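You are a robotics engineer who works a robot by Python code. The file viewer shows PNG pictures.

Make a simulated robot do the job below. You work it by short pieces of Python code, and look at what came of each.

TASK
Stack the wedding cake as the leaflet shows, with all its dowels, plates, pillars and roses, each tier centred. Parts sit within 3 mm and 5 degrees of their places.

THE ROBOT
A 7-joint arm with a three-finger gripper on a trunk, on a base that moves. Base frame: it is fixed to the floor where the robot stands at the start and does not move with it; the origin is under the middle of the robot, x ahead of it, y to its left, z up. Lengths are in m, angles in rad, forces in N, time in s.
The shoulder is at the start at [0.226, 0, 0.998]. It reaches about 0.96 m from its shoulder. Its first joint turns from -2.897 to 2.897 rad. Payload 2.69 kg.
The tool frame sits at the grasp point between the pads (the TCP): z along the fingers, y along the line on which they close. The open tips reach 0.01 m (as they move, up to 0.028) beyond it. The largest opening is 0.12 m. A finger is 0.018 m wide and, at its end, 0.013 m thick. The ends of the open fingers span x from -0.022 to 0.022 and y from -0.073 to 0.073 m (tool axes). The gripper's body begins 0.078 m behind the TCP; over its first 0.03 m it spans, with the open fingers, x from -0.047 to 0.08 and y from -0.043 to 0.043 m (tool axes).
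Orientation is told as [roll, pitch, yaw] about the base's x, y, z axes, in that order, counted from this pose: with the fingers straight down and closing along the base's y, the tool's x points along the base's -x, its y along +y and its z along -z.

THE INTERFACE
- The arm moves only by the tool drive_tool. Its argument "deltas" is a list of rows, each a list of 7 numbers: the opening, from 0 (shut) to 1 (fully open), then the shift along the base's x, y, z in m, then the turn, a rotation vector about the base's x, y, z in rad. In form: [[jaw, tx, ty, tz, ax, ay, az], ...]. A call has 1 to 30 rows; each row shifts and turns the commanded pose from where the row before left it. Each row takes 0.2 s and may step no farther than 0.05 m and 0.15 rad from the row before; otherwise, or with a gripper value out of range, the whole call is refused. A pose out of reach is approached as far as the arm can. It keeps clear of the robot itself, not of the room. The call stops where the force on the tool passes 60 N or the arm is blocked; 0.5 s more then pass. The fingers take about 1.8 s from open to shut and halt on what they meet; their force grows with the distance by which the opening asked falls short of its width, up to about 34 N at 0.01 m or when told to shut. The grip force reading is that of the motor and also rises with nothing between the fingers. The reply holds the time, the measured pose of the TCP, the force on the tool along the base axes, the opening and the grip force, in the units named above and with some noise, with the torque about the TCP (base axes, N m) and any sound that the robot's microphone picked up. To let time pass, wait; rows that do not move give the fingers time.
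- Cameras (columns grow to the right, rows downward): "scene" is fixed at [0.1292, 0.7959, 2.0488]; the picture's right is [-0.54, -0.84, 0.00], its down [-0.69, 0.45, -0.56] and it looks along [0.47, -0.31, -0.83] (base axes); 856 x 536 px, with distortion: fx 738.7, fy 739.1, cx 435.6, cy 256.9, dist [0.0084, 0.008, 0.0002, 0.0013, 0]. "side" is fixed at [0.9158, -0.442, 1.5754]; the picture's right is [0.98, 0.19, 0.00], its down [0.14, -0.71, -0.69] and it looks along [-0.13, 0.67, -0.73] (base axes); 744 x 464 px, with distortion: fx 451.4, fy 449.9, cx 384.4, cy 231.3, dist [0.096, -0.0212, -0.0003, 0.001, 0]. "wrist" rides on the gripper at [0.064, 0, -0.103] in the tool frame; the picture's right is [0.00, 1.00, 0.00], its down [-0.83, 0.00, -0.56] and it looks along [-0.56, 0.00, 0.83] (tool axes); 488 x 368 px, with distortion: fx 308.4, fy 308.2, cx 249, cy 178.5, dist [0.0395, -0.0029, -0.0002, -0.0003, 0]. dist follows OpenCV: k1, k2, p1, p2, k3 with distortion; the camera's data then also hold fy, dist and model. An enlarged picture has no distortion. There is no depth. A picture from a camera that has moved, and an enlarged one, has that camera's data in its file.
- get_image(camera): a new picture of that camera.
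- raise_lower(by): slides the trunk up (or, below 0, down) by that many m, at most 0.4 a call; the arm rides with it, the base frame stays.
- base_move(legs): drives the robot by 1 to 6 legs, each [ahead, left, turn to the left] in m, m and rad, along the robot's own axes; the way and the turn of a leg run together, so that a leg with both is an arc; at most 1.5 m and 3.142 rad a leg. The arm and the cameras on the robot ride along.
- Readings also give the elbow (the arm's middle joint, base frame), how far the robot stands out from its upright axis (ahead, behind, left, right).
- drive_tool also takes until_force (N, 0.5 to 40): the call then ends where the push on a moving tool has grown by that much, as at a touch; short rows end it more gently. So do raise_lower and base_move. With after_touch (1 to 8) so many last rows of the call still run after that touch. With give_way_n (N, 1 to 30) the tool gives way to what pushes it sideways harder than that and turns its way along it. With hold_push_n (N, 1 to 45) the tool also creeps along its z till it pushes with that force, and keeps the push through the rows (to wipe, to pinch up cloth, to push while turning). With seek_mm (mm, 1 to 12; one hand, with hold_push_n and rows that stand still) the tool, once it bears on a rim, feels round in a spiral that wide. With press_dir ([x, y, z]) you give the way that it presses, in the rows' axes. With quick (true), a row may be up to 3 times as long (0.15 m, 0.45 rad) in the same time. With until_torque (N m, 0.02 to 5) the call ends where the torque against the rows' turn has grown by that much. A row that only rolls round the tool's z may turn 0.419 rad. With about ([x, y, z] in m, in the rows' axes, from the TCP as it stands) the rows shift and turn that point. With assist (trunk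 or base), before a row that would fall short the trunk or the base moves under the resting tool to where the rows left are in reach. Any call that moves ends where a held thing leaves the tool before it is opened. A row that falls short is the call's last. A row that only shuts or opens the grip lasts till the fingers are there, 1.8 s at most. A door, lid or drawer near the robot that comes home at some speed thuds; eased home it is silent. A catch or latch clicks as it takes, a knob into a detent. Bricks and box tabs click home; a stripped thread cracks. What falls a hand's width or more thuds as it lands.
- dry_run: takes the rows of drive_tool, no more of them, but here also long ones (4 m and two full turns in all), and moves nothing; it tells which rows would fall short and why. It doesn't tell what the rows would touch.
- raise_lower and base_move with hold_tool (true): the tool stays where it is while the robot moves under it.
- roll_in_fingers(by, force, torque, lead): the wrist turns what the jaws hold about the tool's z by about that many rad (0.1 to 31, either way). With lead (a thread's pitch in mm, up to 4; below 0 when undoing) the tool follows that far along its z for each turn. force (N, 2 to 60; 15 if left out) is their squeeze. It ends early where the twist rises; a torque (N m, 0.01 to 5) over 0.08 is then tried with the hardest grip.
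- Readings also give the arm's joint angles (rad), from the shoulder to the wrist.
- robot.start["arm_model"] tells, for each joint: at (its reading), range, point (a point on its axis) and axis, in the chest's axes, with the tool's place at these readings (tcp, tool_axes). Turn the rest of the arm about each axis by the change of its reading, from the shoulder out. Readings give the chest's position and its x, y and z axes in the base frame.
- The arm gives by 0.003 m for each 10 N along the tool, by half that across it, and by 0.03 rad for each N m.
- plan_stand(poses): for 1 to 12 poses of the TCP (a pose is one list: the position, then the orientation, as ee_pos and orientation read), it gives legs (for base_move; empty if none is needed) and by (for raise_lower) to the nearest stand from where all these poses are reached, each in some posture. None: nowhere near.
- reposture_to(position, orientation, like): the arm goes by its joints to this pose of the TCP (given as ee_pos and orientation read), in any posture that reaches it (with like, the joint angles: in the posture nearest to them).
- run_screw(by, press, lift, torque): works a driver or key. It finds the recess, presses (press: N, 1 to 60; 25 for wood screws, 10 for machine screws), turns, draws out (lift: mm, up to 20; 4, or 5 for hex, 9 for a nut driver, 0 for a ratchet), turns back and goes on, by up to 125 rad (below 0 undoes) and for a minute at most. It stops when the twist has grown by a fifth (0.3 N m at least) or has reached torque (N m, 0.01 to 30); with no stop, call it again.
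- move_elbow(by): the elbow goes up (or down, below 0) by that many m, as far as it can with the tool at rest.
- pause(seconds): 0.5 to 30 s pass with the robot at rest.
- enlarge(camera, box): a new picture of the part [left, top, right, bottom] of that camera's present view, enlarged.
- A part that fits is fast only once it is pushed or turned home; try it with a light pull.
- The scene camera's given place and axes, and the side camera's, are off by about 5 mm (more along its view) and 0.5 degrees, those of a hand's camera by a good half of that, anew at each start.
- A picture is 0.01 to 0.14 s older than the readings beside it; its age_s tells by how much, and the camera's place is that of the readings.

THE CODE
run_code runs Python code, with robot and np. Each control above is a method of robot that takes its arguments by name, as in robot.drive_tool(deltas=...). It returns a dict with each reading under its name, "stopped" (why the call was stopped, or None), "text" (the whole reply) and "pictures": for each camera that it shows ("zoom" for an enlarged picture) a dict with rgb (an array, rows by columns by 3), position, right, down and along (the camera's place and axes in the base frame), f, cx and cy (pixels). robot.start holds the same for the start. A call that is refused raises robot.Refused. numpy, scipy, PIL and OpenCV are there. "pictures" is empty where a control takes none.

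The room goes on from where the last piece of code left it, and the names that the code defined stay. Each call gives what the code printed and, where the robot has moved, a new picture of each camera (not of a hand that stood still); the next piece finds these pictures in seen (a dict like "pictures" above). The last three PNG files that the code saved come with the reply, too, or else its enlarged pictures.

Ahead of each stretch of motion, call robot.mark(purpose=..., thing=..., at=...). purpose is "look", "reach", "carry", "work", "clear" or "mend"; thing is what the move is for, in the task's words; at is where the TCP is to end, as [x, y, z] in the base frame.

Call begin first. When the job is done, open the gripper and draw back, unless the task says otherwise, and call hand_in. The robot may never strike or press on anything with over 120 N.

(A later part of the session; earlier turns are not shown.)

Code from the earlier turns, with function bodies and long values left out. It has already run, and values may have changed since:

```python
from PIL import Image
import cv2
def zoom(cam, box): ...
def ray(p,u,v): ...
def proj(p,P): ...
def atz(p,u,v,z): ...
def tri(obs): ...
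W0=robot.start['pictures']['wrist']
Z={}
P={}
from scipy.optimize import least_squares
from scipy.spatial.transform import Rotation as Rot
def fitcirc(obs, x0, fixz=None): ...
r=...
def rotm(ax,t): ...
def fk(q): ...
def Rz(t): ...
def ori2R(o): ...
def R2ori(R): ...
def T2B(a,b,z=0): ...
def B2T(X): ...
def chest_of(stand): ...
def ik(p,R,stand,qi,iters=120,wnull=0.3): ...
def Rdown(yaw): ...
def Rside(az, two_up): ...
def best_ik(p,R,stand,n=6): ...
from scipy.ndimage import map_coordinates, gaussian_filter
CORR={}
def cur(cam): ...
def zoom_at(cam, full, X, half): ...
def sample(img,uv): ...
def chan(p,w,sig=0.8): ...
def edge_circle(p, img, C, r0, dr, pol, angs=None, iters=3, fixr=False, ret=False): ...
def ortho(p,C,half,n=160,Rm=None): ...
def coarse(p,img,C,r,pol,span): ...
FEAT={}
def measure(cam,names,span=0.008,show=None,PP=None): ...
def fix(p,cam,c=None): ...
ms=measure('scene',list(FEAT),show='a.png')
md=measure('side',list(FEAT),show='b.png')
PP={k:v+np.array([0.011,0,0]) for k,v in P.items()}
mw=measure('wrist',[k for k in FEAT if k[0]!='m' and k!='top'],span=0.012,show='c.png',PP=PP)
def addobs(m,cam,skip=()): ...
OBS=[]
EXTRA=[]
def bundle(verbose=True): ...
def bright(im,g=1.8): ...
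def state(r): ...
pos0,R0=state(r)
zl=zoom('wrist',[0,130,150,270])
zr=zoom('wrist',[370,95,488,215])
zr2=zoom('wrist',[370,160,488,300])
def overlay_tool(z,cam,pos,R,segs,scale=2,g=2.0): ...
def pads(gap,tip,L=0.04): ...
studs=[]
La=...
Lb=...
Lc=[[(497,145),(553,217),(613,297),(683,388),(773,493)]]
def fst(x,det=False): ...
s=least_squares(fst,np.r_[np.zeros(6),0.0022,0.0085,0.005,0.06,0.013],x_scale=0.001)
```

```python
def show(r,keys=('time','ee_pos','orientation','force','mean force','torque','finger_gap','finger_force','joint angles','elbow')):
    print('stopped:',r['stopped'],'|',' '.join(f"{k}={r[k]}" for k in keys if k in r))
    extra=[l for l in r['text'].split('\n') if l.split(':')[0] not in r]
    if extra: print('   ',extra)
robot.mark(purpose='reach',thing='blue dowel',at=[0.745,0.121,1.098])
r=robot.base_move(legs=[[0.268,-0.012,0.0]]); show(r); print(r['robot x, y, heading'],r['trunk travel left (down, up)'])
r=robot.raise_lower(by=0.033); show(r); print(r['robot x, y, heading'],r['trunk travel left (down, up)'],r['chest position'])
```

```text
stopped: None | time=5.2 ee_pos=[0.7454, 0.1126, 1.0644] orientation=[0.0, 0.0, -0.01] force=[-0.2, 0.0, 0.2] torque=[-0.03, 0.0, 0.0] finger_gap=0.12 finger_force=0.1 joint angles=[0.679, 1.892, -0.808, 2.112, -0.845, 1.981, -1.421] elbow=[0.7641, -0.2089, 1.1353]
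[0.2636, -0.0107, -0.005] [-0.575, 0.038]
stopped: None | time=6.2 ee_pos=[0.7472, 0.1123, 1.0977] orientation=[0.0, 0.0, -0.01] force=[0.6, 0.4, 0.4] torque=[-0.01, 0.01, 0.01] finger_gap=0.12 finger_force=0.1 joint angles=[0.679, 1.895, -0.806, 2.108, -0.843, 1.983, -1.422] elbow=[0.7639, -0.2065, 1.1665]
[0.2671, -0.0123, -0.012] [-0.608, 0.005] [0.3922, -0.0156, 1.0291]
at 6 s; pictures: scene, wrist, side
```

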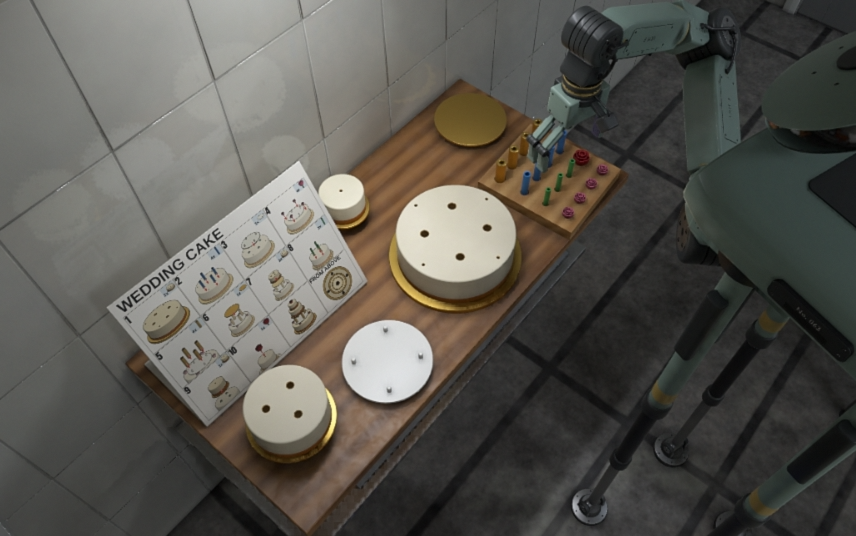

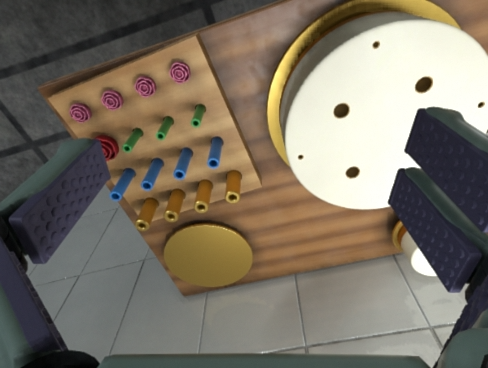

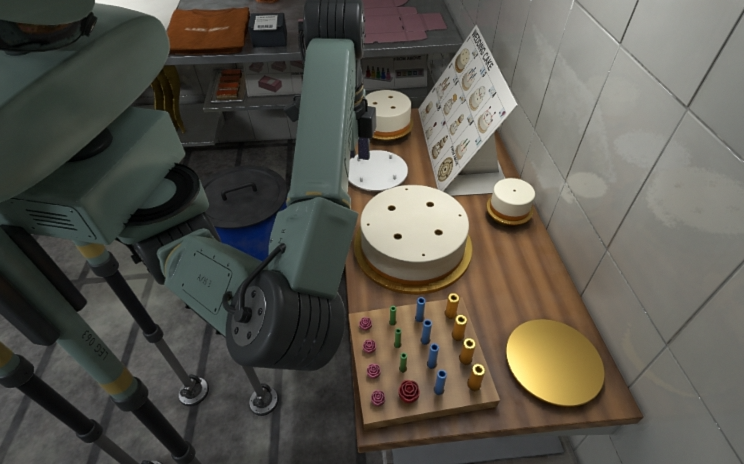

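```python
names=[k for k in FEAT if k[0]!='m' and k not in('top','hD','rD','rC')]
mw1=measure('wrist',names,span=0.012,show='a.png')
for k,o in mw1.items(): print(k,np.round((o['C']-P[k])*1e3,1),round(o['r']*1e3,2),round(o['e']*1e3,2))
r=robot.pause(seconds=0.5); show(r); print(r['robot x, y, heading'],r['chest position'],r['chest axes'])
pos1,R1=state(r); w=cur('wrist')
print(R1.T@(w['position']-pos1),R1.T@w['right'],R1.T@w['down'],R1.T@w['along'])
t,Rr,_,_=fk(np.array(r['joint angles'])); Rc=np.array(r['chest axes']).T
print(np.array(r['chest position'])+Rc@t, R2ori(Rc@Rr))
```

```text
gold1 [-1.  -1.2  0. ] 5.31 0.1
gold2 [-1.1 -1.1  0. ] 5.22 0.07
gold3 [-1.  -0.9  0. ] 5.16 0.08
gold4 [-1.  -0.7  0. ] 5.14 0.07
blue1 [-0.8 -1.   0. ] 5.09 0.03
blue2 [-0.7 -0.8  0. ] 5.12 0.03
blue3 [-0.7 -0.8  0. ] 5.11 0.03
blue4 [-0.8 -0.6  0. ] 5.09 0.04
green1 [-0.6 -1.   0. ] 3.33 0.02
green2 [-0.6 -0.9  0. ] 3.33 0.03
green3 [-0.6 -0.6  0. ] 3.34 0.03
hA [-0.6 -1.5  0. ] 9.41 0.06
hB [-0.5 -1.6  0. ] 9.44 0.05
hC [-0.4 -1.7  0. ] 9.44 0.04
rA [-0.6 -1.3  0. ] 3.69 0.04
rB [-0.4 -1.7  0. ] 3.72 0.03
stopped: None | time=6.7 ee_pos=[0.7471, 0.1123, 1.0982] orientation=[0.0, 0.0, -0.01] force=[-0.4, -0.1, -0.4] mean force=[0.11, 0.08, 0.37] torque=[0.0, -0.01, -0.04] finger_gap=0.12 finger_force=0.1 joint angles=[0.679, 1.895, -0.805, 2.108, -0.841, 1.983, -1.422] elbow=[0.7639, -0.2065, 1.1665]
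[0.2671, -0.0123, -0.012] [0.3921, -0.0156, 1.0291] [[0.9999, -0.0104, 0.0], [0.0104, 0.9999, 0.0], [0.0, 0.0, 1.0]]
[ 0.0652  0.0005 -0.1019] [ 0.0041  1.     -0.0008] [-0.831   0.003  -0.5562] [-0.5561  0.003   0.831 ]
[0.747  0.1119 1.0976] [ 0.0007  0.0011 -0.0097]
at 7 s; pictures: scene, wrist, side, a.png
```

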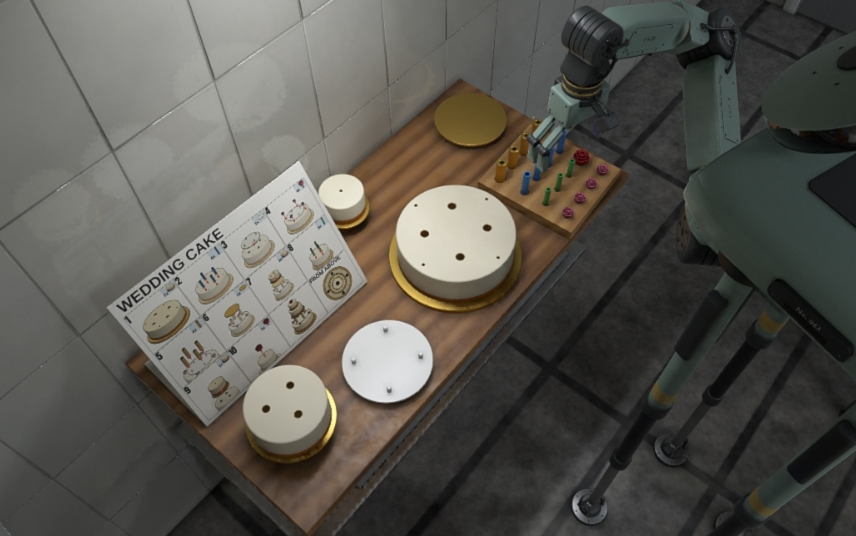

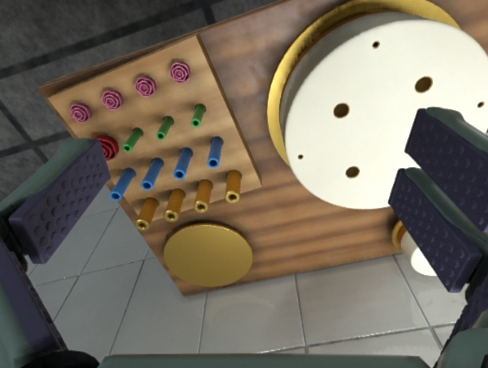

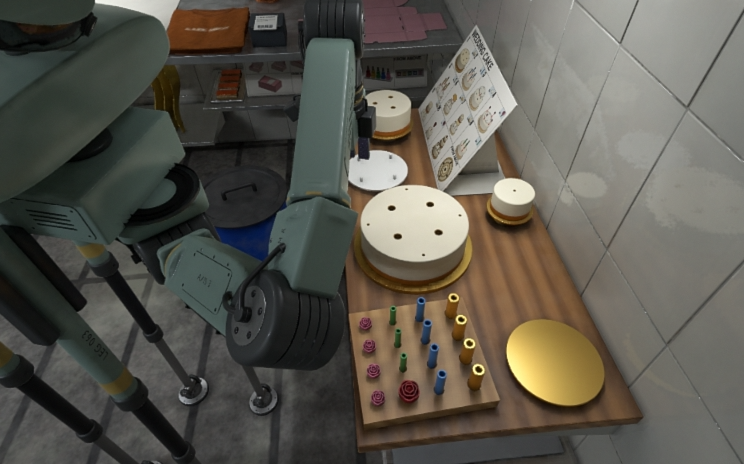

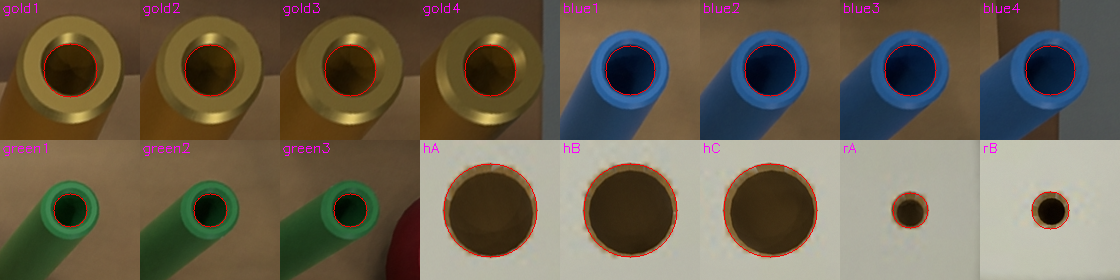

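```python
addobs(mw1,'wrist'); bundle(False)
print({k:np.round(v*1e3,1) for k,v in CORR.items()},P['blue1'],P['hA'])
ST={'r':r,'jaw':1.0}
LOG=[]
def camtool(w=None):
    # tool pose as told by the wrist camera's data (nominal mount)
    w=cur('wrist') if w is None else w
    Rm=np.stack([w['right'],w['down'],w['along']],1); U,_,Vt=np.linalg.svd(Rm); Rm=U@Vt
    R=Rm@MOUNT.T; return np.array(w['position'])-R@np.array([0.064,0,-0.103]),R
an=np.arctan2(0.556,0.831); MOUNT=np.array([[0,1,0],[-np.cos(an),0,-np.sin(an)],[-np.sin(an),0,np.cos(an)]]).T
def path_pts(W,rad):
    W=[np.array(w,float) for w in W]; pts=[W[0]]
    for i in range(1,len(W)-1):
        a,b,c=W[i-1],W[i],W[i+1]; la,lc=np.linalg.norm(b-a),np.linalg.norm(c-b)
        ri=rad[i-1] if hasattr(rad,'__len__') else rad
        ra=min(ri,la*(0.95 if i==1 else 0.5)); rc=min(ri,lc*(0.95 if i==len(W)-2 else 0.5))
        p0=b+(a-b)/max(la,1e-9)*ra; p2=b+(c-b)/max(lc,1e-9)*rc
        for t in np.linspace(0,1,12): pts.append((1-t)**2*p0+2*t*(1-t)*b+t*t*p2)
    pts.append(W[-1]); return np.array(pts)
def make_rows(p0,R0_,W,R1_=None,jaw=None,step=0.04,rstep=0.12,rad=0.04,jspan=(0,1),rspan=(0,1),nmin=2,j0=None):
    pts=path_pts([p0]+list(W),rad); s=np.r_[0,np.cumsum(np.linalg.norm(np.diff(pts,axis=0),axis=1))]; Ltot=s[-1]
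    rv=np.zeros(3) if R1_ is None else Rot.from_matrix(R1_@R0_.T).as_rotvec()
    j0=ST['jaw'] if j0 is None else j0; j1=j0 if jaw is None else jaw
    n=nmin
    while True:
        k=np.arange(n)+0.5; v=np.minimum(1,np.minimum(k,n-k)/2.0+0.1); u=np.r_[0,np.cumsum(v)/v.sum()]
        sm=lambda sp:np.clip((u-sp[0])/(sp[1]-sp[0]),0,1)
        ur=sm(rspan)
        if np.diff(u).max()*Ltot<=step and np.diff(ur).max()*np.linalg.norm(rv)<=rstep: break
        n+=1
    X=np.stack([np.interp(u*Ltot,s,pts[:,i]) for i in range(3)],1); uj=sm(jspan)
    return [[float(j0+(j1-j0)*uj[i+1]),*map(float,X[i+1]-X[i]),*map(float,rv*(ur[i+1]-ur[i]))] for i in range(n)]
def drive(rows,quiet=False,**kw):
    for i in range(0,len(rows),30):
        r=robot.drive_tool(deltas=rows[i:i+30],**kw); ST['r']=r; ST['jaw']=rows[i:i+30][-1][0]
        if r['stopped']: break
    pc,Rc_=camtool(); LOG.append((r['time'],np.array(r['ee_pos']),pc,np.array(r['orientation']),R2ori(Rc_),np.array(rows)[:,1:].sum(0)))
    if not quiet: show(r); print('   camtool',pc,R2ori(Rc_))
    return r
def go(W,R=None,jaw=None,hold=0,kw={},quiet=False,**k):
    p0,R0_=camtool()
    rows=make_rows(p0,R0_,W,R,jaw,**k); rows+=[[rows[-1][0],0,0,0,0,0,0]]*hold
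    return drive(rows,quiet=quiet,**kw)
print(camtool()[0],R2ori(camtool()[1]))
YAW=0.34
tgt=P['blue1']+[0,0,0.043]
robot.mark(purpose='reach',thing='blue dowel',at=list(P['blue1']+[0,0,0.011]))
r=go([tgt+[0,0,0.06],tgt],Rdown(YAW),jaw=0.30,rad=0.06,jspan=(0,0.7),rspan=(0,0.8)); print(tgt)
```

```text
{'scene': array([-1.7, -5.5, -4.2, -1.7,  4.7,  5.8]), 'side': array([-4.1, -0.9,  5.5,  0.2,  4.1,  7.6]), 'wrist': array([-0.2, -0.4,  1.5,  4.9, -1. ,  2.7])} [0.8884 0.0648 0.8501] [0.9028 0.2487 0.8529]
[0.7459 0.1132 1.0971] [ 0.0008 -0.0001 -0.0059]
stopped: None | time=8.9 ee_pos=[0.8888, 0.0641, 0.891] orientation=[-0.004, -0.002, 0.336] force=[-0.6, 0.0, 0.2] torque=[0.01, -0.02, 0.01] finger_gap=0.036 finger_force=0.1 joint angles=[0.866, 1.735, -1.401, 2.11, -1.344, 1.634, -2.224] elbow=[0.7451, -0.2667, 1.0951]
   camtool [0.888  0.0644 0.8907] [-0.004   0.0018  0.3404]
[0.8884 0.0648 0.8931]
at 9 s; pictures: scene, wrist, side
```

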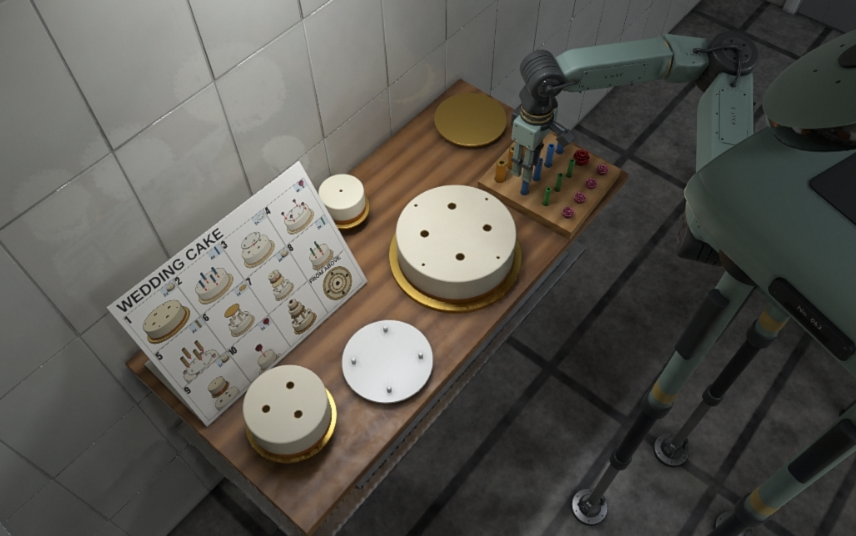

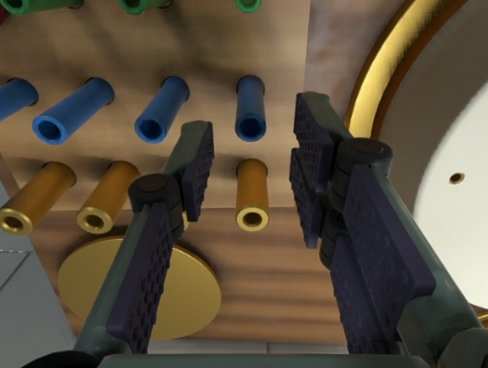

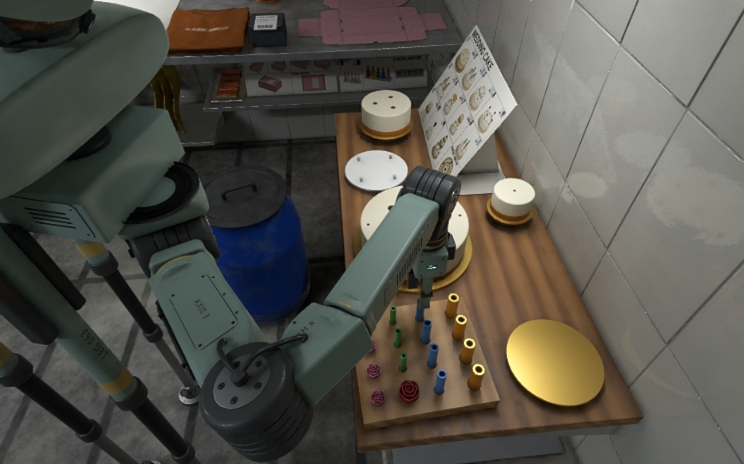

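```python
mw2=measure('wrist',['blue1','blue2','blue3','gold1','gold2','gold3','rA'],span=0.005)
for k,o in mw2.items(): print(k,np.round((o['C']-P[k])*1e3,1),round(o['r']*1e3,2),round(o['e']*1e3,2))
pc,Rc=camtool()
zw=zoom('wrist',[150,70,350,260]); 
zs=zoom_at('scene',fix(cur('scene'),'scene'),pc-[0,0,0.02],0.03); zd=zoom_at('side',fix(cur('side'),'side'),pc-[0,0,0.02],0.03)
Z['w2'],Z['s2'],Z['d2']=zw,zs,zd; POSE2=(pc,Rc)
for nm,z,c in(('a',zw,'wrist'),('b',zs,'scene'),('c',zd,'side')): Image.fromarray(overlay_tool(z,c,pc,Rc,pads(0.036,0.028,0.047))).save(nm+'.png')
```

```text
blue1 [0.4 0.2 0. ] 5.68 0.09
blue2 [-0.3  0.   0. ] 5.12 0.02
blue3 [-0.2 -0.   0. ] 5.13 0.01
gold1 [-0.5 -0.5  0. ] 5.27 0.09
gold2 [3.4 2.8 0. ] 4.85 0.26
gold3 [-0.5 -0.1  0. ] 5.16 0.04
rA [-0.3 -0.5  0. ] 3.72 0.02
at 9 s; pictures: a.png, b.png, c.png
```

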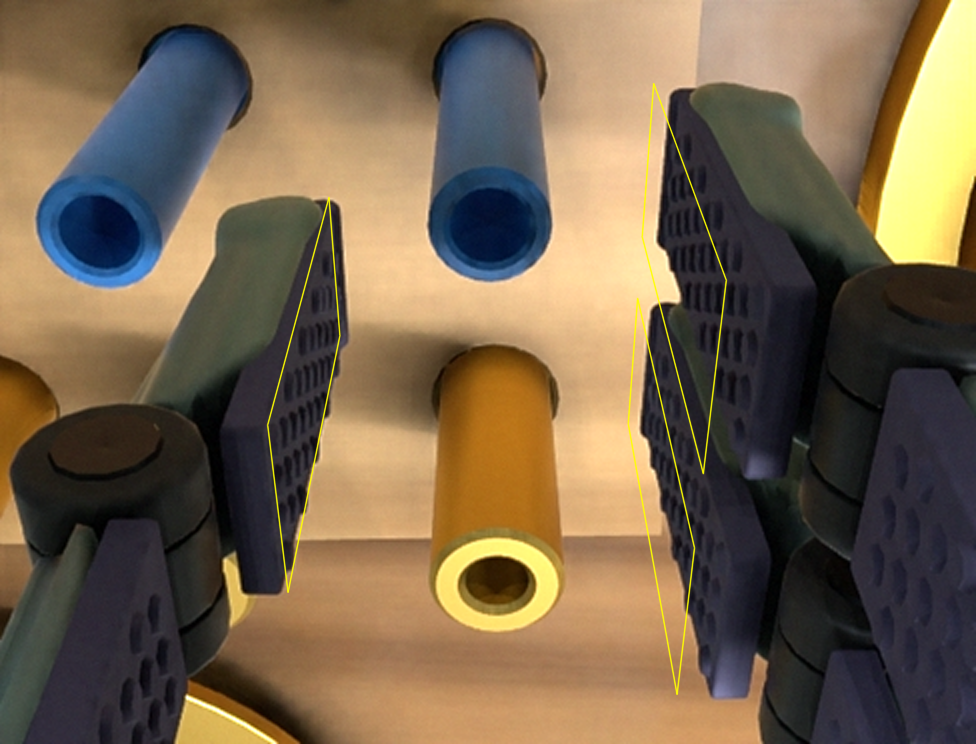

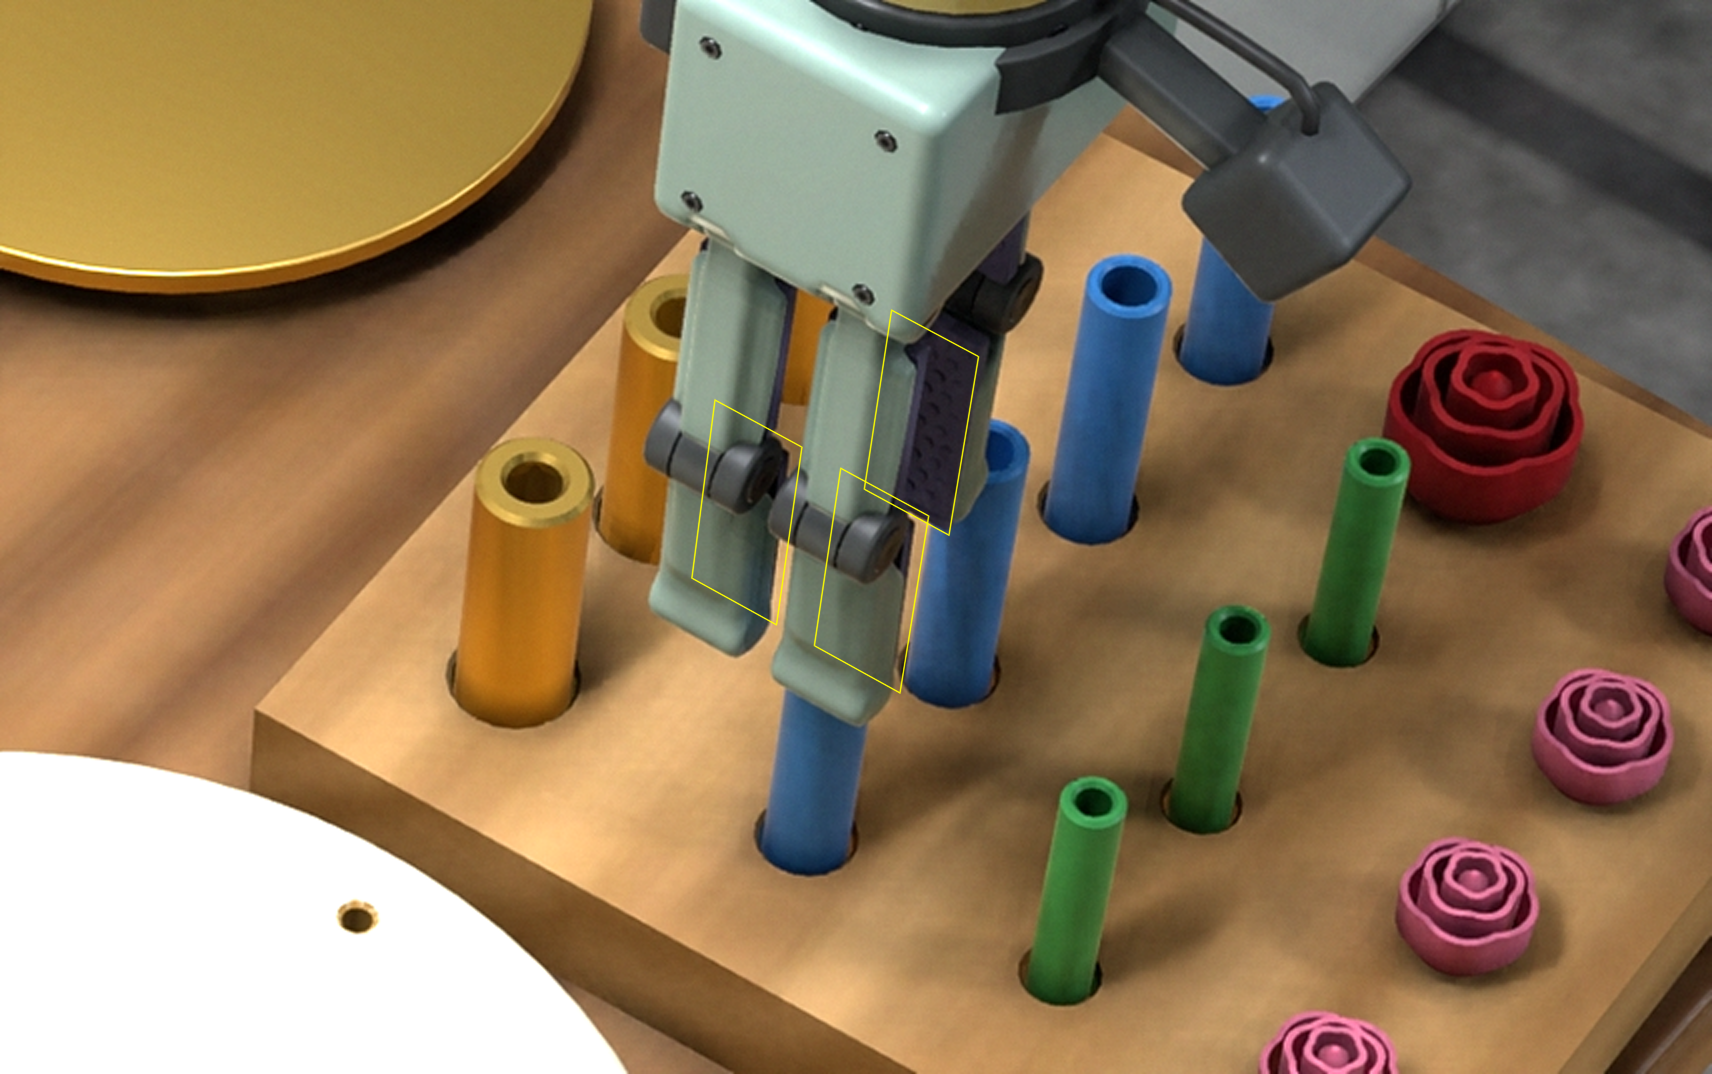

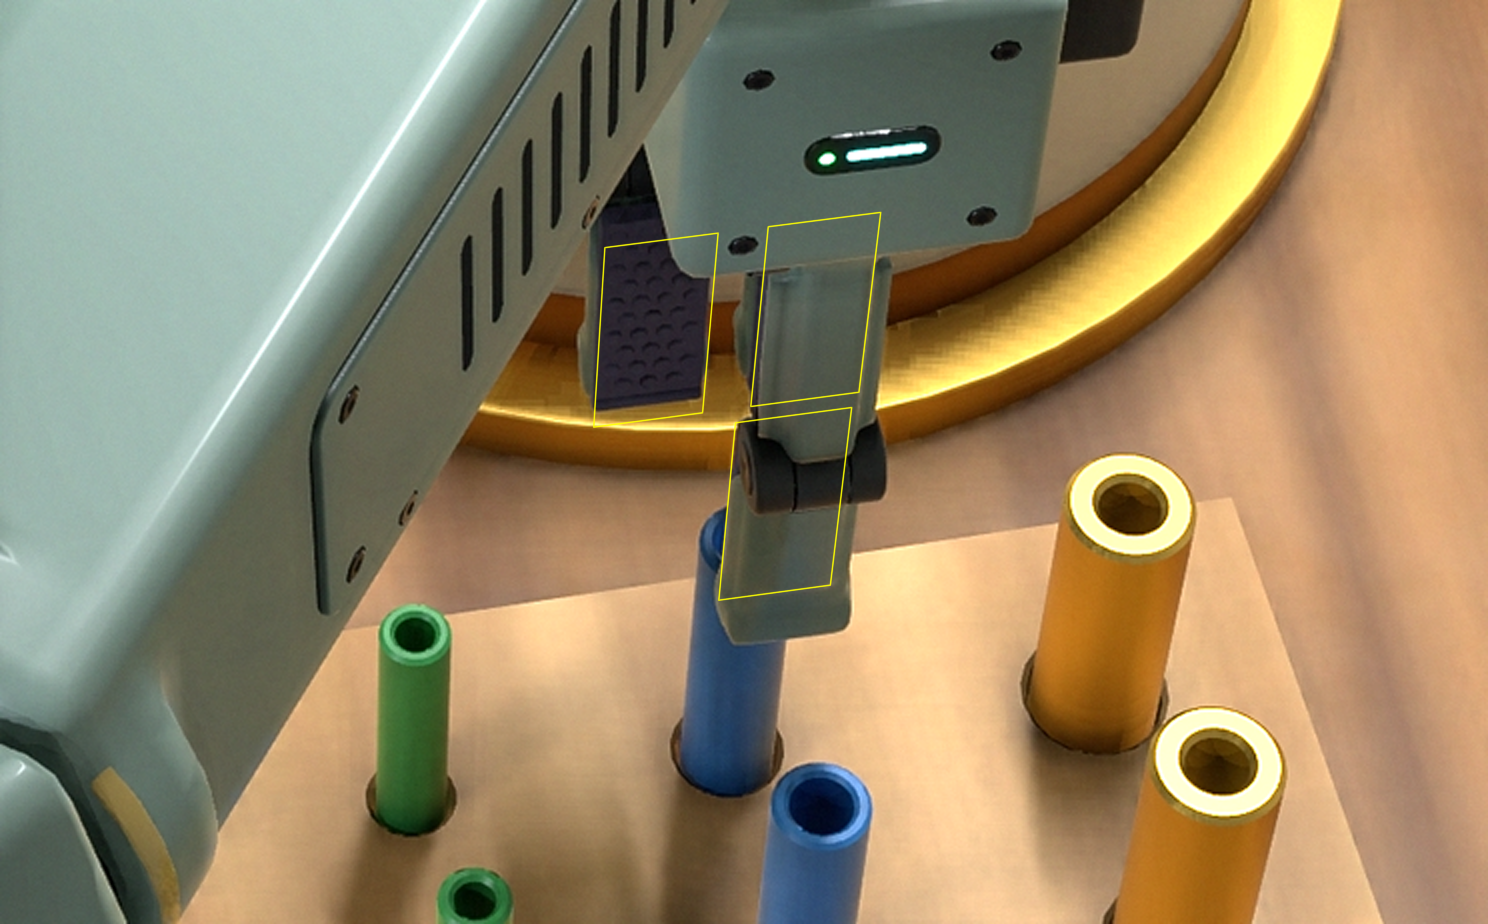

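```python
addobs(mw2,'wrist',skip=('blue1','gold2','gold1')); bundle(False)
print({k:np.round(v*1e3,1) for k,v in CORR.items()},P['blue1'],P['hA'])
pc,Rc=POSE2
cs=[(zw,'wrist',0.0087,-1,339,201),(zw,'wrist',-0.0087,-1,347,342),(zw,'wrist',0.0214,1,671,91),(zw,'wrist',0.004,1,658,245),(zw,'wrist',-0.004,1,651,306),(zw,'wrist',-0.0214,1,640,432),
(zs,'scene',0.0087,-1,948,531),(zd,'side',0.0214,1,595,410),(zd,'side',0.004,1,701,397)]
def ff(x):
    out=[]
    for z,c,xt,sy,u,v in cs:
        zc=fix(z,c); X=pc+Rc@np.array([xt+x[0],sy*x[3]+x[1],x[2]]); d=(X-zc['position'])@zc['along']
        out+=list((proj(zc,X)[0]-((u+.5)/2-.5,(v+.5)/2-.5))*d/zc['f']*1e3)
    return np.array(out)
s=least_squares(ff,[0,0,0.028,0.018],x_scale=0.001); print(s.x*1e3,np.round(s.fun,2))
for k in P:
    if k in FEAT: print(k,P[k])
```

```text
{'scene': array([-1.8, -5.6, -4. , -1.7,  5. ,  5.7]), 'side': array([-3.8, -0.5,  5.1,  0.2,  3.9,  7.8]), 'wrist': array([-0.6, -0.2,  1.6,  5.4, -1.2,  2.7])} [0.8885 0.0643 0.8498] [0.9029 0.2483 0.8526]
[ 0.1957  0.9025 25.5705 18.031 ] [-0.14  0.45  0.1  -0.19 -0.27  0.15 -0.21 -0.28  0.01 -0.14  0.12 -0.54 -0.47 -0.35 -0.05 -0.12 -0.16 -0.25]
gold1 [0.949  0.0873 0.8435]
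gold2 [0.9664 0.0405 0.8435]
gold3 [ 0.9839 -0.0061  0.8435]
gold4 [ 1.0014 -0.0528  0.8435]
blue1 [0.8885 0.0643 0.8498]
blue2 [0.906  0.0177 0.8498]
blue3 [ 0.9233 -0.0289  0.8499]
blue4 [ 0.9407 -0.0756  0.8499]
green1 [0.8372 0.0451 0.8378]
green2 [ 0.8547 -0.0016  0.8378]
green3 [ 0.8721 -0.0483  0.8378]
hA [0.9029 0.2483 0.8526]
hB [0.8174 0.22   0.8526]
hC [0.789  0.3057 0.8527]
hD [0.8746 0.334  0.8526]
rA [0.8788 0.1775 0.8526]
rB [0.7467 0.2442 0.8527]
rC [0.8131 0.3764 0.8527]
rD [0.9453 0.3097 0.8526]
mA [0.7225 0.7113 0.8634]
mB [0.667  0.7242 0.8634]
mC [0.7059 0.7657 0.8634]
top [1.0663 0.4196 0.8503]
at 9 s; pictures: none, as the robot has not moved
```

```python
TIP=0.0255
def tcp_for(X,R,off): return np.array(X)-R@np.array(off)
OFF_BLUE=[0.0002,0.0014,TIP-0.017]
tgt=tcp_for(P['blue1'],Rdown(YAW),OFF_BLUE)
r=go([tgt],Rdown(YAW),jaw=0.22,step=0.02); print(tgt)
```

```text
stopped: None | time=9.6 ee_pos=[0.8899, 0.0637, 0.8595] orientation=[0.0, -0.005, 0.336] force=[-1.0, -0.9, -0.1] torque=[0.0, -0.04, 0.0] finger_gap=0.026 finger_force=0.1 joint angles=[0.873, 1.695, -1.464, 2.133, -1.412, 1.59, -2.22] elbow=[0.7448, -0.2723, 1.0792]
   camtool [0.8897 0.0643 0.8593] [ 0.0005 -0.0045  0.3425]
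[0.8892 0.0631 0.8583]
at 10 s; pictures: scene, wrist, side
```

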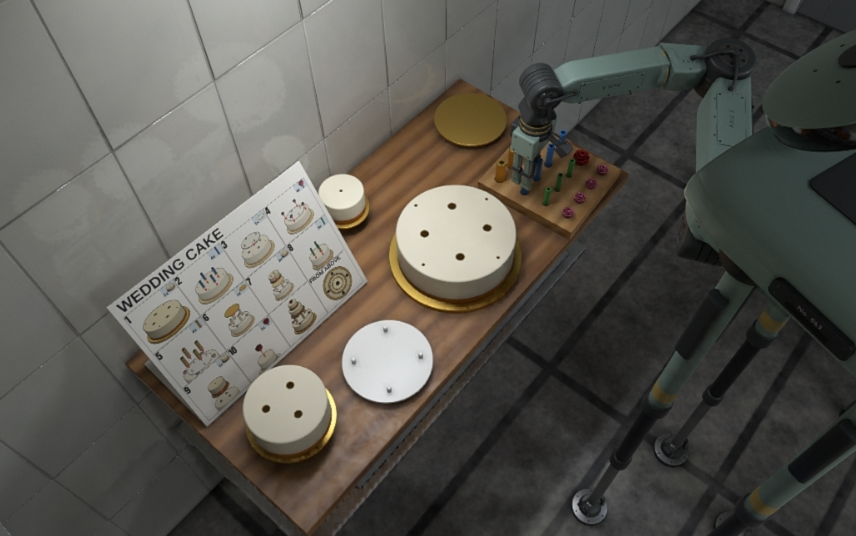

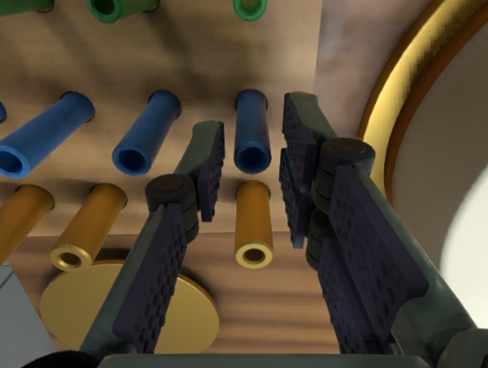

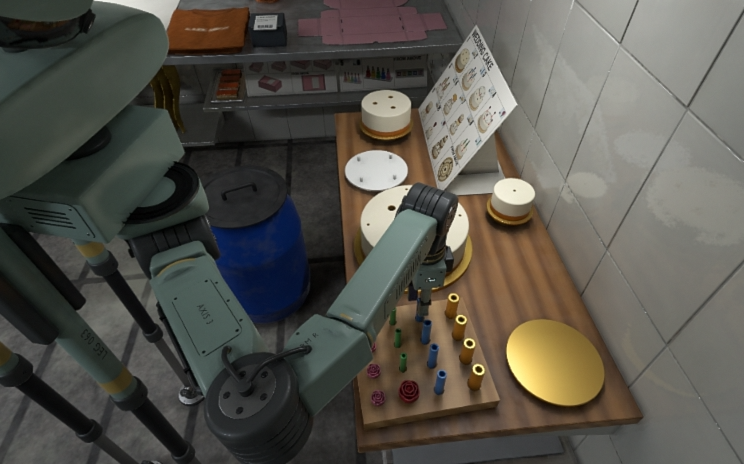

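```python
pc,Rc=camtool(); d=tgt-pc
r=drive([[0.17,d[0]*0.8,d[1]*0.8,d[2]*0.5,0,0,0],[0.05,0,0,0,0,0,0]])
zw=zoom('wrist',[190,70,320,230])
```

```text
stopped: None | time=10.5 ee_pos=[0.8896, 0.0621, 0.86] orientation=[0.0, -0.005, 0.336] force=[-1.1, 0.5, -0.1] torque=[0.01, -0.01, 0.02] finger_gap=0.0147 finger_force=26.2 joint angles=[0.874, 1.696, -1.463, 2.135, -1.41, 1.592, -2.22] elbow=[0.7444, -0.2695, 1.0805]
   camtool [0.889  0.0631 0.8615] [ 0.0019 -0.0043  0.3416]
at 11 s; pictures: scene, wrist, side, 179_zoom.png
```

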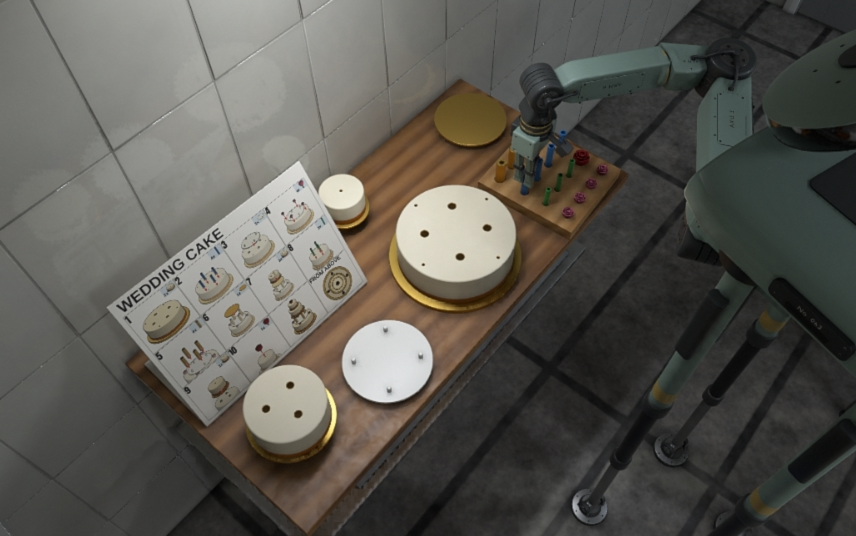

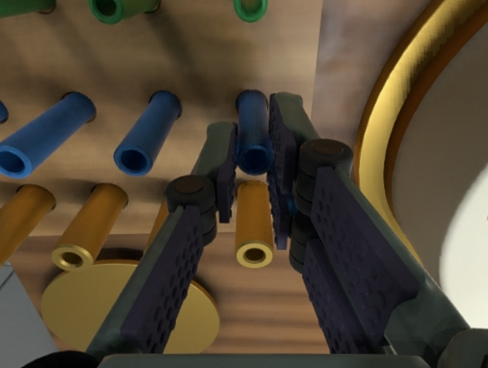

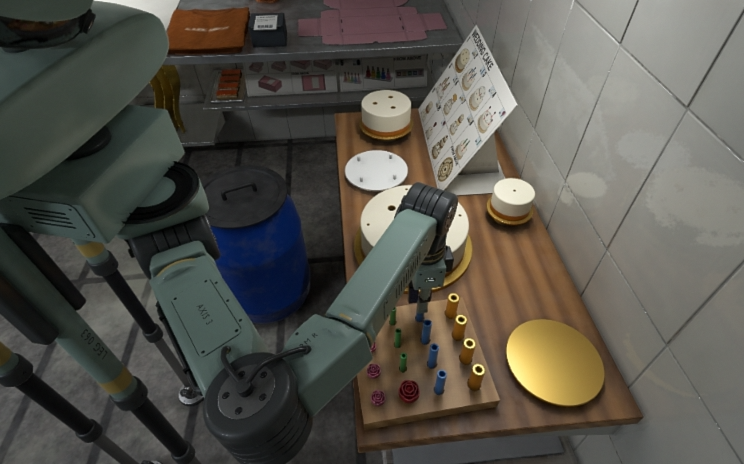

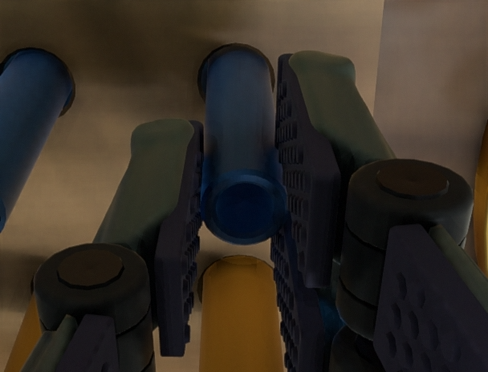

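```python
pc,Rc=camtool()
tgt=tcp_for(P['hD'],Rdown(YAW),[0.0002,0.0014,0]); tgt[2]=0.968
robot.mark(purpose='carry',thing='blue dowel',at=[tgt[0],tgt[1],0.885])
r=go([[pc[0],pc[1],0.975],[tgt[0],tgt[1],0.975],tgt],Rdown(YAW),rad=[0.06,0.03],rspan=(0.2,0.9)); print(tgt)
pc,Rc=camtool()
zs=zoom_at('scene',fix(cur('scene'),'scene'),P['hD']+[0,0,0.03],0.06); zd=zoom_at('side',fix(cur('side'),'side'),P['hD']+[0,0,0.03],0.06)
zw=zoom('wrist',[200,65,310,185])
```

```text
stopped: None | time=13.2 ee_pos=[0.876, 0.3322, 0.9653] orientation=[-0.002, 0.001, 0.337] force=[-0.7, -0.6, -0.2] torque=[0.02, 0.01, -0.02] finger_gap=0.0147 finger_force=25.4 joint angles=[0.117, 1.916, -1.457, 1.627, -1.218, 1.66, -1.943] elbow=[0.8337, -0.0257, 1.1569]
   camtool [0.8766 0.3331 0.9651] [-0.0019  0.0019  0.3414]
[0.8753 0.3327 0.968 ]
at 13 s; pictures: scene, wrist, side, 187_zoom.png, 189_zoom.png, 190_zoom.png
```

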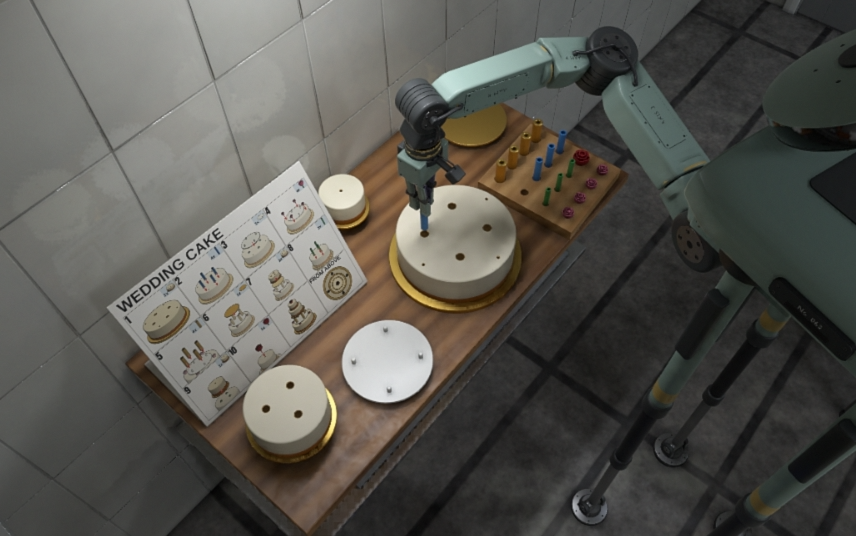

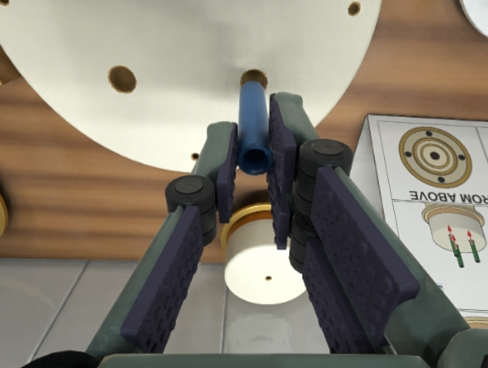

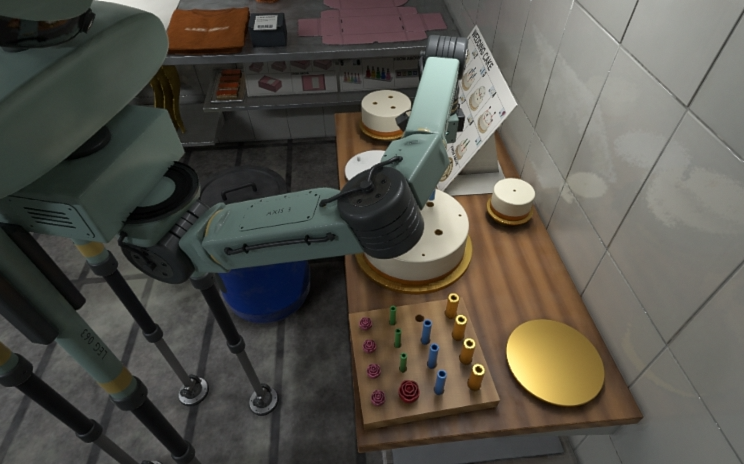

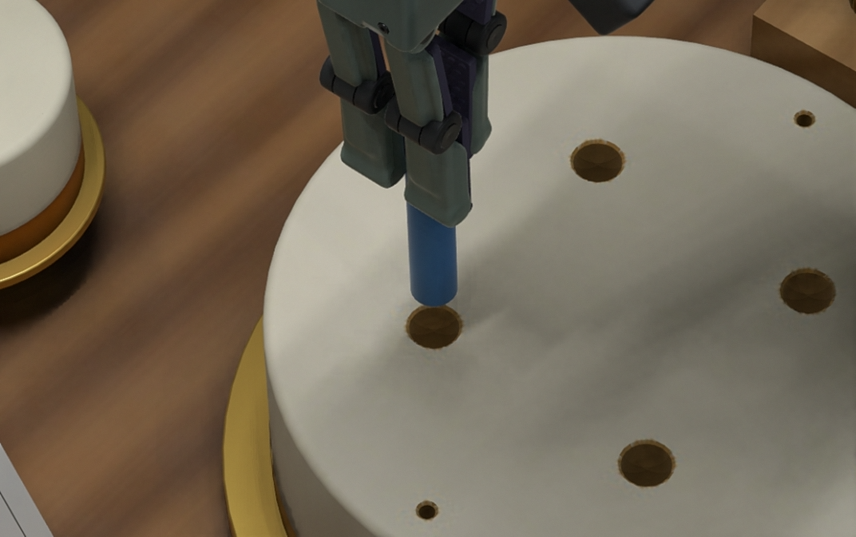

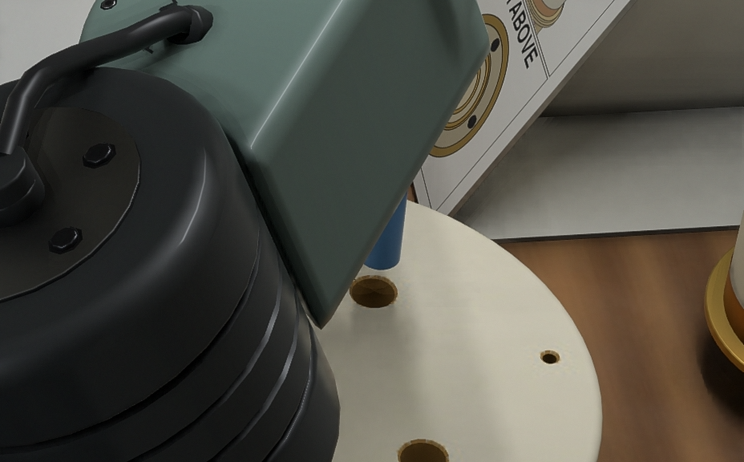

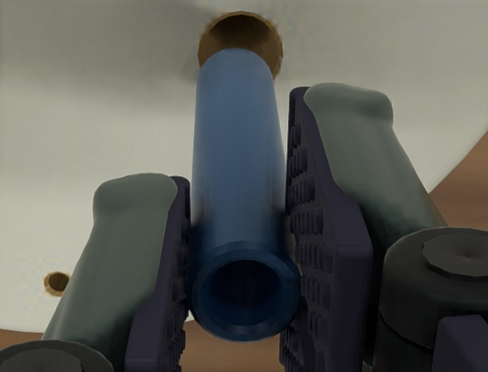

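```python
def resect(names,show=None,span=0.004,verbose=True):
    m=measure('wrist',names,span=span,show=show)
    m={k:o for k,o in m.items() if o['e']<0.00015 and abs(o['r']-RNOM(k))<0.0004}
    c0=CORR['wrist']
    def f(c):
        out=[]
        for k,o in m.items():
            p=fix(o['p'],'wrist',c); d=(P[k]-p['position'])@p['along']; out+=list((proj(p,P[k])[0]-o['uv'])*d/p['f']/0.0001)
        return np.r_[out,(c-c0)/np.r_[[0.001]*3,[0.002]*3]]
    s=least_squares(f,c0,x_scale=0.001,loss='soft_l1',f_scale=2)
    w=cur('wrist'); wt=fix(fix(w,'wrist',s.x),'wrist',INVW()); pc,Rc=camtool(wt)
    if verbose: print('resect',list(m),np.round((s.x-c0)*1e3,1),'res',np.round(np.abs(s.fun[:-6]).max()*0.1,2) if m else None,'tool',pc,R2ori(Rc))
    return s.x,pc,Rc
def INVW():
    c=CORR['wrist']; Rm=Rot.from_rotvec(c[3:]).as_matrix(); return np.r_[-Rm.T@c[:3],-c[3:]]
def RNOM(k):
    if k in RN: return RN[k]
    return 0.00945 if k[0]=='h' else 0.0037 if (k[0]=='r' or k=='top') else 0.00745 if k[0]=='m' else 0.0051 if k[:4]=='blue' else 0.0052 if k[:4]=='gold' else 0.00333
RN={}
def sil_pts(p,T,ax,R,hs,ch,narc=15):
    # silhouette points and outward directions of a cylinder's lower end; ax points up along it
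    v=p['position']-T; vp=v-ax*(v@ax); D=np.linalg.norm(vp); e1=vp/D; e2=np.cross(ax,e1); t0=np.arccos(R/D)
    el=np.arctan2(v@ax,D); X=[];N=[]
    for sgn in(1,-1):
        n=e1*np.cos(t0)+sgn*e2*np.sin(t0)
        for h in hs: X.append(T+ax*h+n*R); N.append(sgn*e2)
    for t in np.linspace(-t0*0.8,t0*0.8,narc):
        n=e1*np.cos(t)+e2*np.sin(t); a=T+ax*ch+n*R; b=T+n*(R-ch)
        tang=np.cross(ax,n); w=np.cross(tang,a-p['position']); w/=np.linalg.norm(w); w*=np.sign(w@n)
        X.append(a if (a-b)@w>0 else b); N.append(w)
    return np.array(X),np.array(N)
def axis_of(x): 
    a=np.array([x[0],x[1],1.]); return a/np.linalg.norm(a)
def fit_cyl(views,T0,R,w,hs,ch=0.0007,ax0=(0,0),axsig=0.01,save=None,zsig=0.02,srch=(0.003,0.0015,0.0008)):
    x=np.r_[T0,ax0]; imgs=[chan(p,w,0.7) for p in views]; x00=x.copy()
    for sr in srch:
        E=[]
        for p,img in zip(views,imgs):
            X,N=sil_pts(p,x[:3],axis_of(x[3:]),R,hs,ch); ts=np.linspace(-sr,sr,41)
            uv=proj(p,(X[:,None]+N[:,None]*ts[None,:,None]).reshape(-1,3)); V=sample(img,uv).reshape(len(X),-1)
            G=gaussian_filter(-np.gradient(V,axis=1),(0,1)); k=G[:,1:-1].argmax(1)+1; ii=np.arange(len(X))
            g0,g1,g2=G[ii,k-1],G[ii,k],G[ii,k+1]; off=np.clip(0.5*(g0-g2)/(g0-2*g1+g2-1e-9),-1,1)
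            t=ts[k]+off*(ts[1]-ts[0]); e=proj(p,X+N*t[:,None]); n2=proj(p,X+N*0.001)-proj(p,X); sc=np.linalg.norm(n2,axis=1)
            contrast=V[ii,np.maximum(k-6,0)]-V[ii,np.minimum(k+6,40)]
            E.append((e,n2/sc[:,None]**2,(contrast>3).astype(float)))
        def f(x):
            out=[]
            for p,(e,n,wt) in zip(views,E):
                X,_=sil_pts(p,x[:3],axis_of(x[3:]),R,hs,ch); out+=list(((proj(p,X)-e)*n).sum(1)*wt/0.15)
            return np.r_[out,(x[3:]-x00[3:])/axsig,(x[2]-x00[2])/zsig,(x[:2]-x00[:2])/0.01]
        s=least_squares(f,x,x_scale=[.001]*3+[.01]*2,loss='cauchy',f_scale=2); x=s.x
    if save:
        tiles=[]
        for p,(e,n,wt) in zip(views,E):
            X,_=sil_pts(p,x[:3],axis_of(x[3:]),R,hs,ch); im=bright(p['rgb'],1.5).copy()
            for u in proj(p,X): cv2.circle(im,tuple(np.round(u*16).astype(int)),16,(255,255,0),-1,cv2.LINE_AA,4)
            c=proj(p,x[:3])[0].astype(int); im=np.pad(im,((200,200),(200,200),(0,0)))[c[1]+40:c[1]+360,c[0]+40:c[0]+360]; tiles.append(im)
        Image.fromarray(np.hstack(tiles)).save(save)
    return x,float(np.median(np.abs(s.fun[:-5]))*0.15)
cw,pc,Rc=resect(['hA','rC','rD','top','rA'])
zs=zoom_at('scene',fix(cur('scene'),'scene'),P['hD']+[0,0,0.03],0.03)
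views=[fix(zw,'wrist',cw),fix(zs,'scene'),fix(zd,'side')]
x,e=fit_cyl(views,P['hD']+[0.001,0.0005,0.018],0.008,(-1,0,1),np.linspace(0.003,0.03,8),save='a.png')
print(x,e,'tip-hole',(x[:3]-P['hD'])*1e3,'tip in tool',Rc.T@(x[:3]-pc)*1e3)
x2,e=fit_cyl(views[:2],P['hD']+[0.001,0.0005,0.018],0.008,(-1,0,1),np.linspace(0.003,0.03,8)); print(x2,e)
```

```text
resect ['hA', 'rC', 'rD', 'top'] [-0.6 -0.3 -1.8 -1.3 -1.6  1.1] res 0.25 tool [0.8758 0.332  0.9665] [-0.0026  0.0006  0.3396]
[0.8758 0.333  0.8719 0.0003 0.0124] 0.10168339877207944 tip-hole [ 1.1532 -1.009  19.2752] tip in tool [-0.3764  1.2029 94.5582]
[0.8758 0.333  0.872  0.0045 0.0124] 0.10297064145906615
at 13 s; pictures: a.png
```

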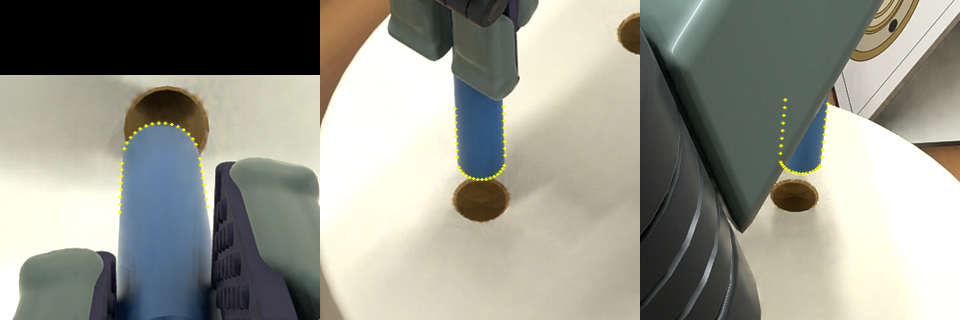

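```python
d=P['hD']-x[:3]
rows=[[0.05,d[0]*0.6,d[1]*0.6,-0.004,0.002,0,0],[0.05,d[0]*0.4,d[1]*0.4,-0.005,0.002,0,0]]+[[0.05,0,0,-0.005,0,0,0]]*6
r=drive(rows,until_force=10)
cw,pc,Rc=resect(['hA','rC','rD','top','rA'])
```

```text
stopped: None | time=15.1 ee_pos=[0.8765, 0.3324, 0.9268] orientation=[0.006, 0.006, 0.337] force=[0.0, 0.4, -0.7] torque=[-0.04, 0.02, -0.01] finger_gap=0.0147 finger_force=25.5 joint angles=[0.122, 1.881, -1.511, 1.669, -1.25, 1.593, -1.93] elbow=[0.8377, -0.0266, 1.1454]
   camtool [0.8749 0.3325 0.9272] [0.0029 0.0067 0.3422]
resect ['hA', 'rC', 'top'] [ 0.2  0.3 -0.4 -0.8 -0.3  1.6] res 0.02 tool [0.875  0.3327 0.9277] [0.0035 0.0059 0.3406]
at 15 s; pictures: scene, wrist, side, 204_zoom.png, 205_zoom.png, 206_zoom.png
```

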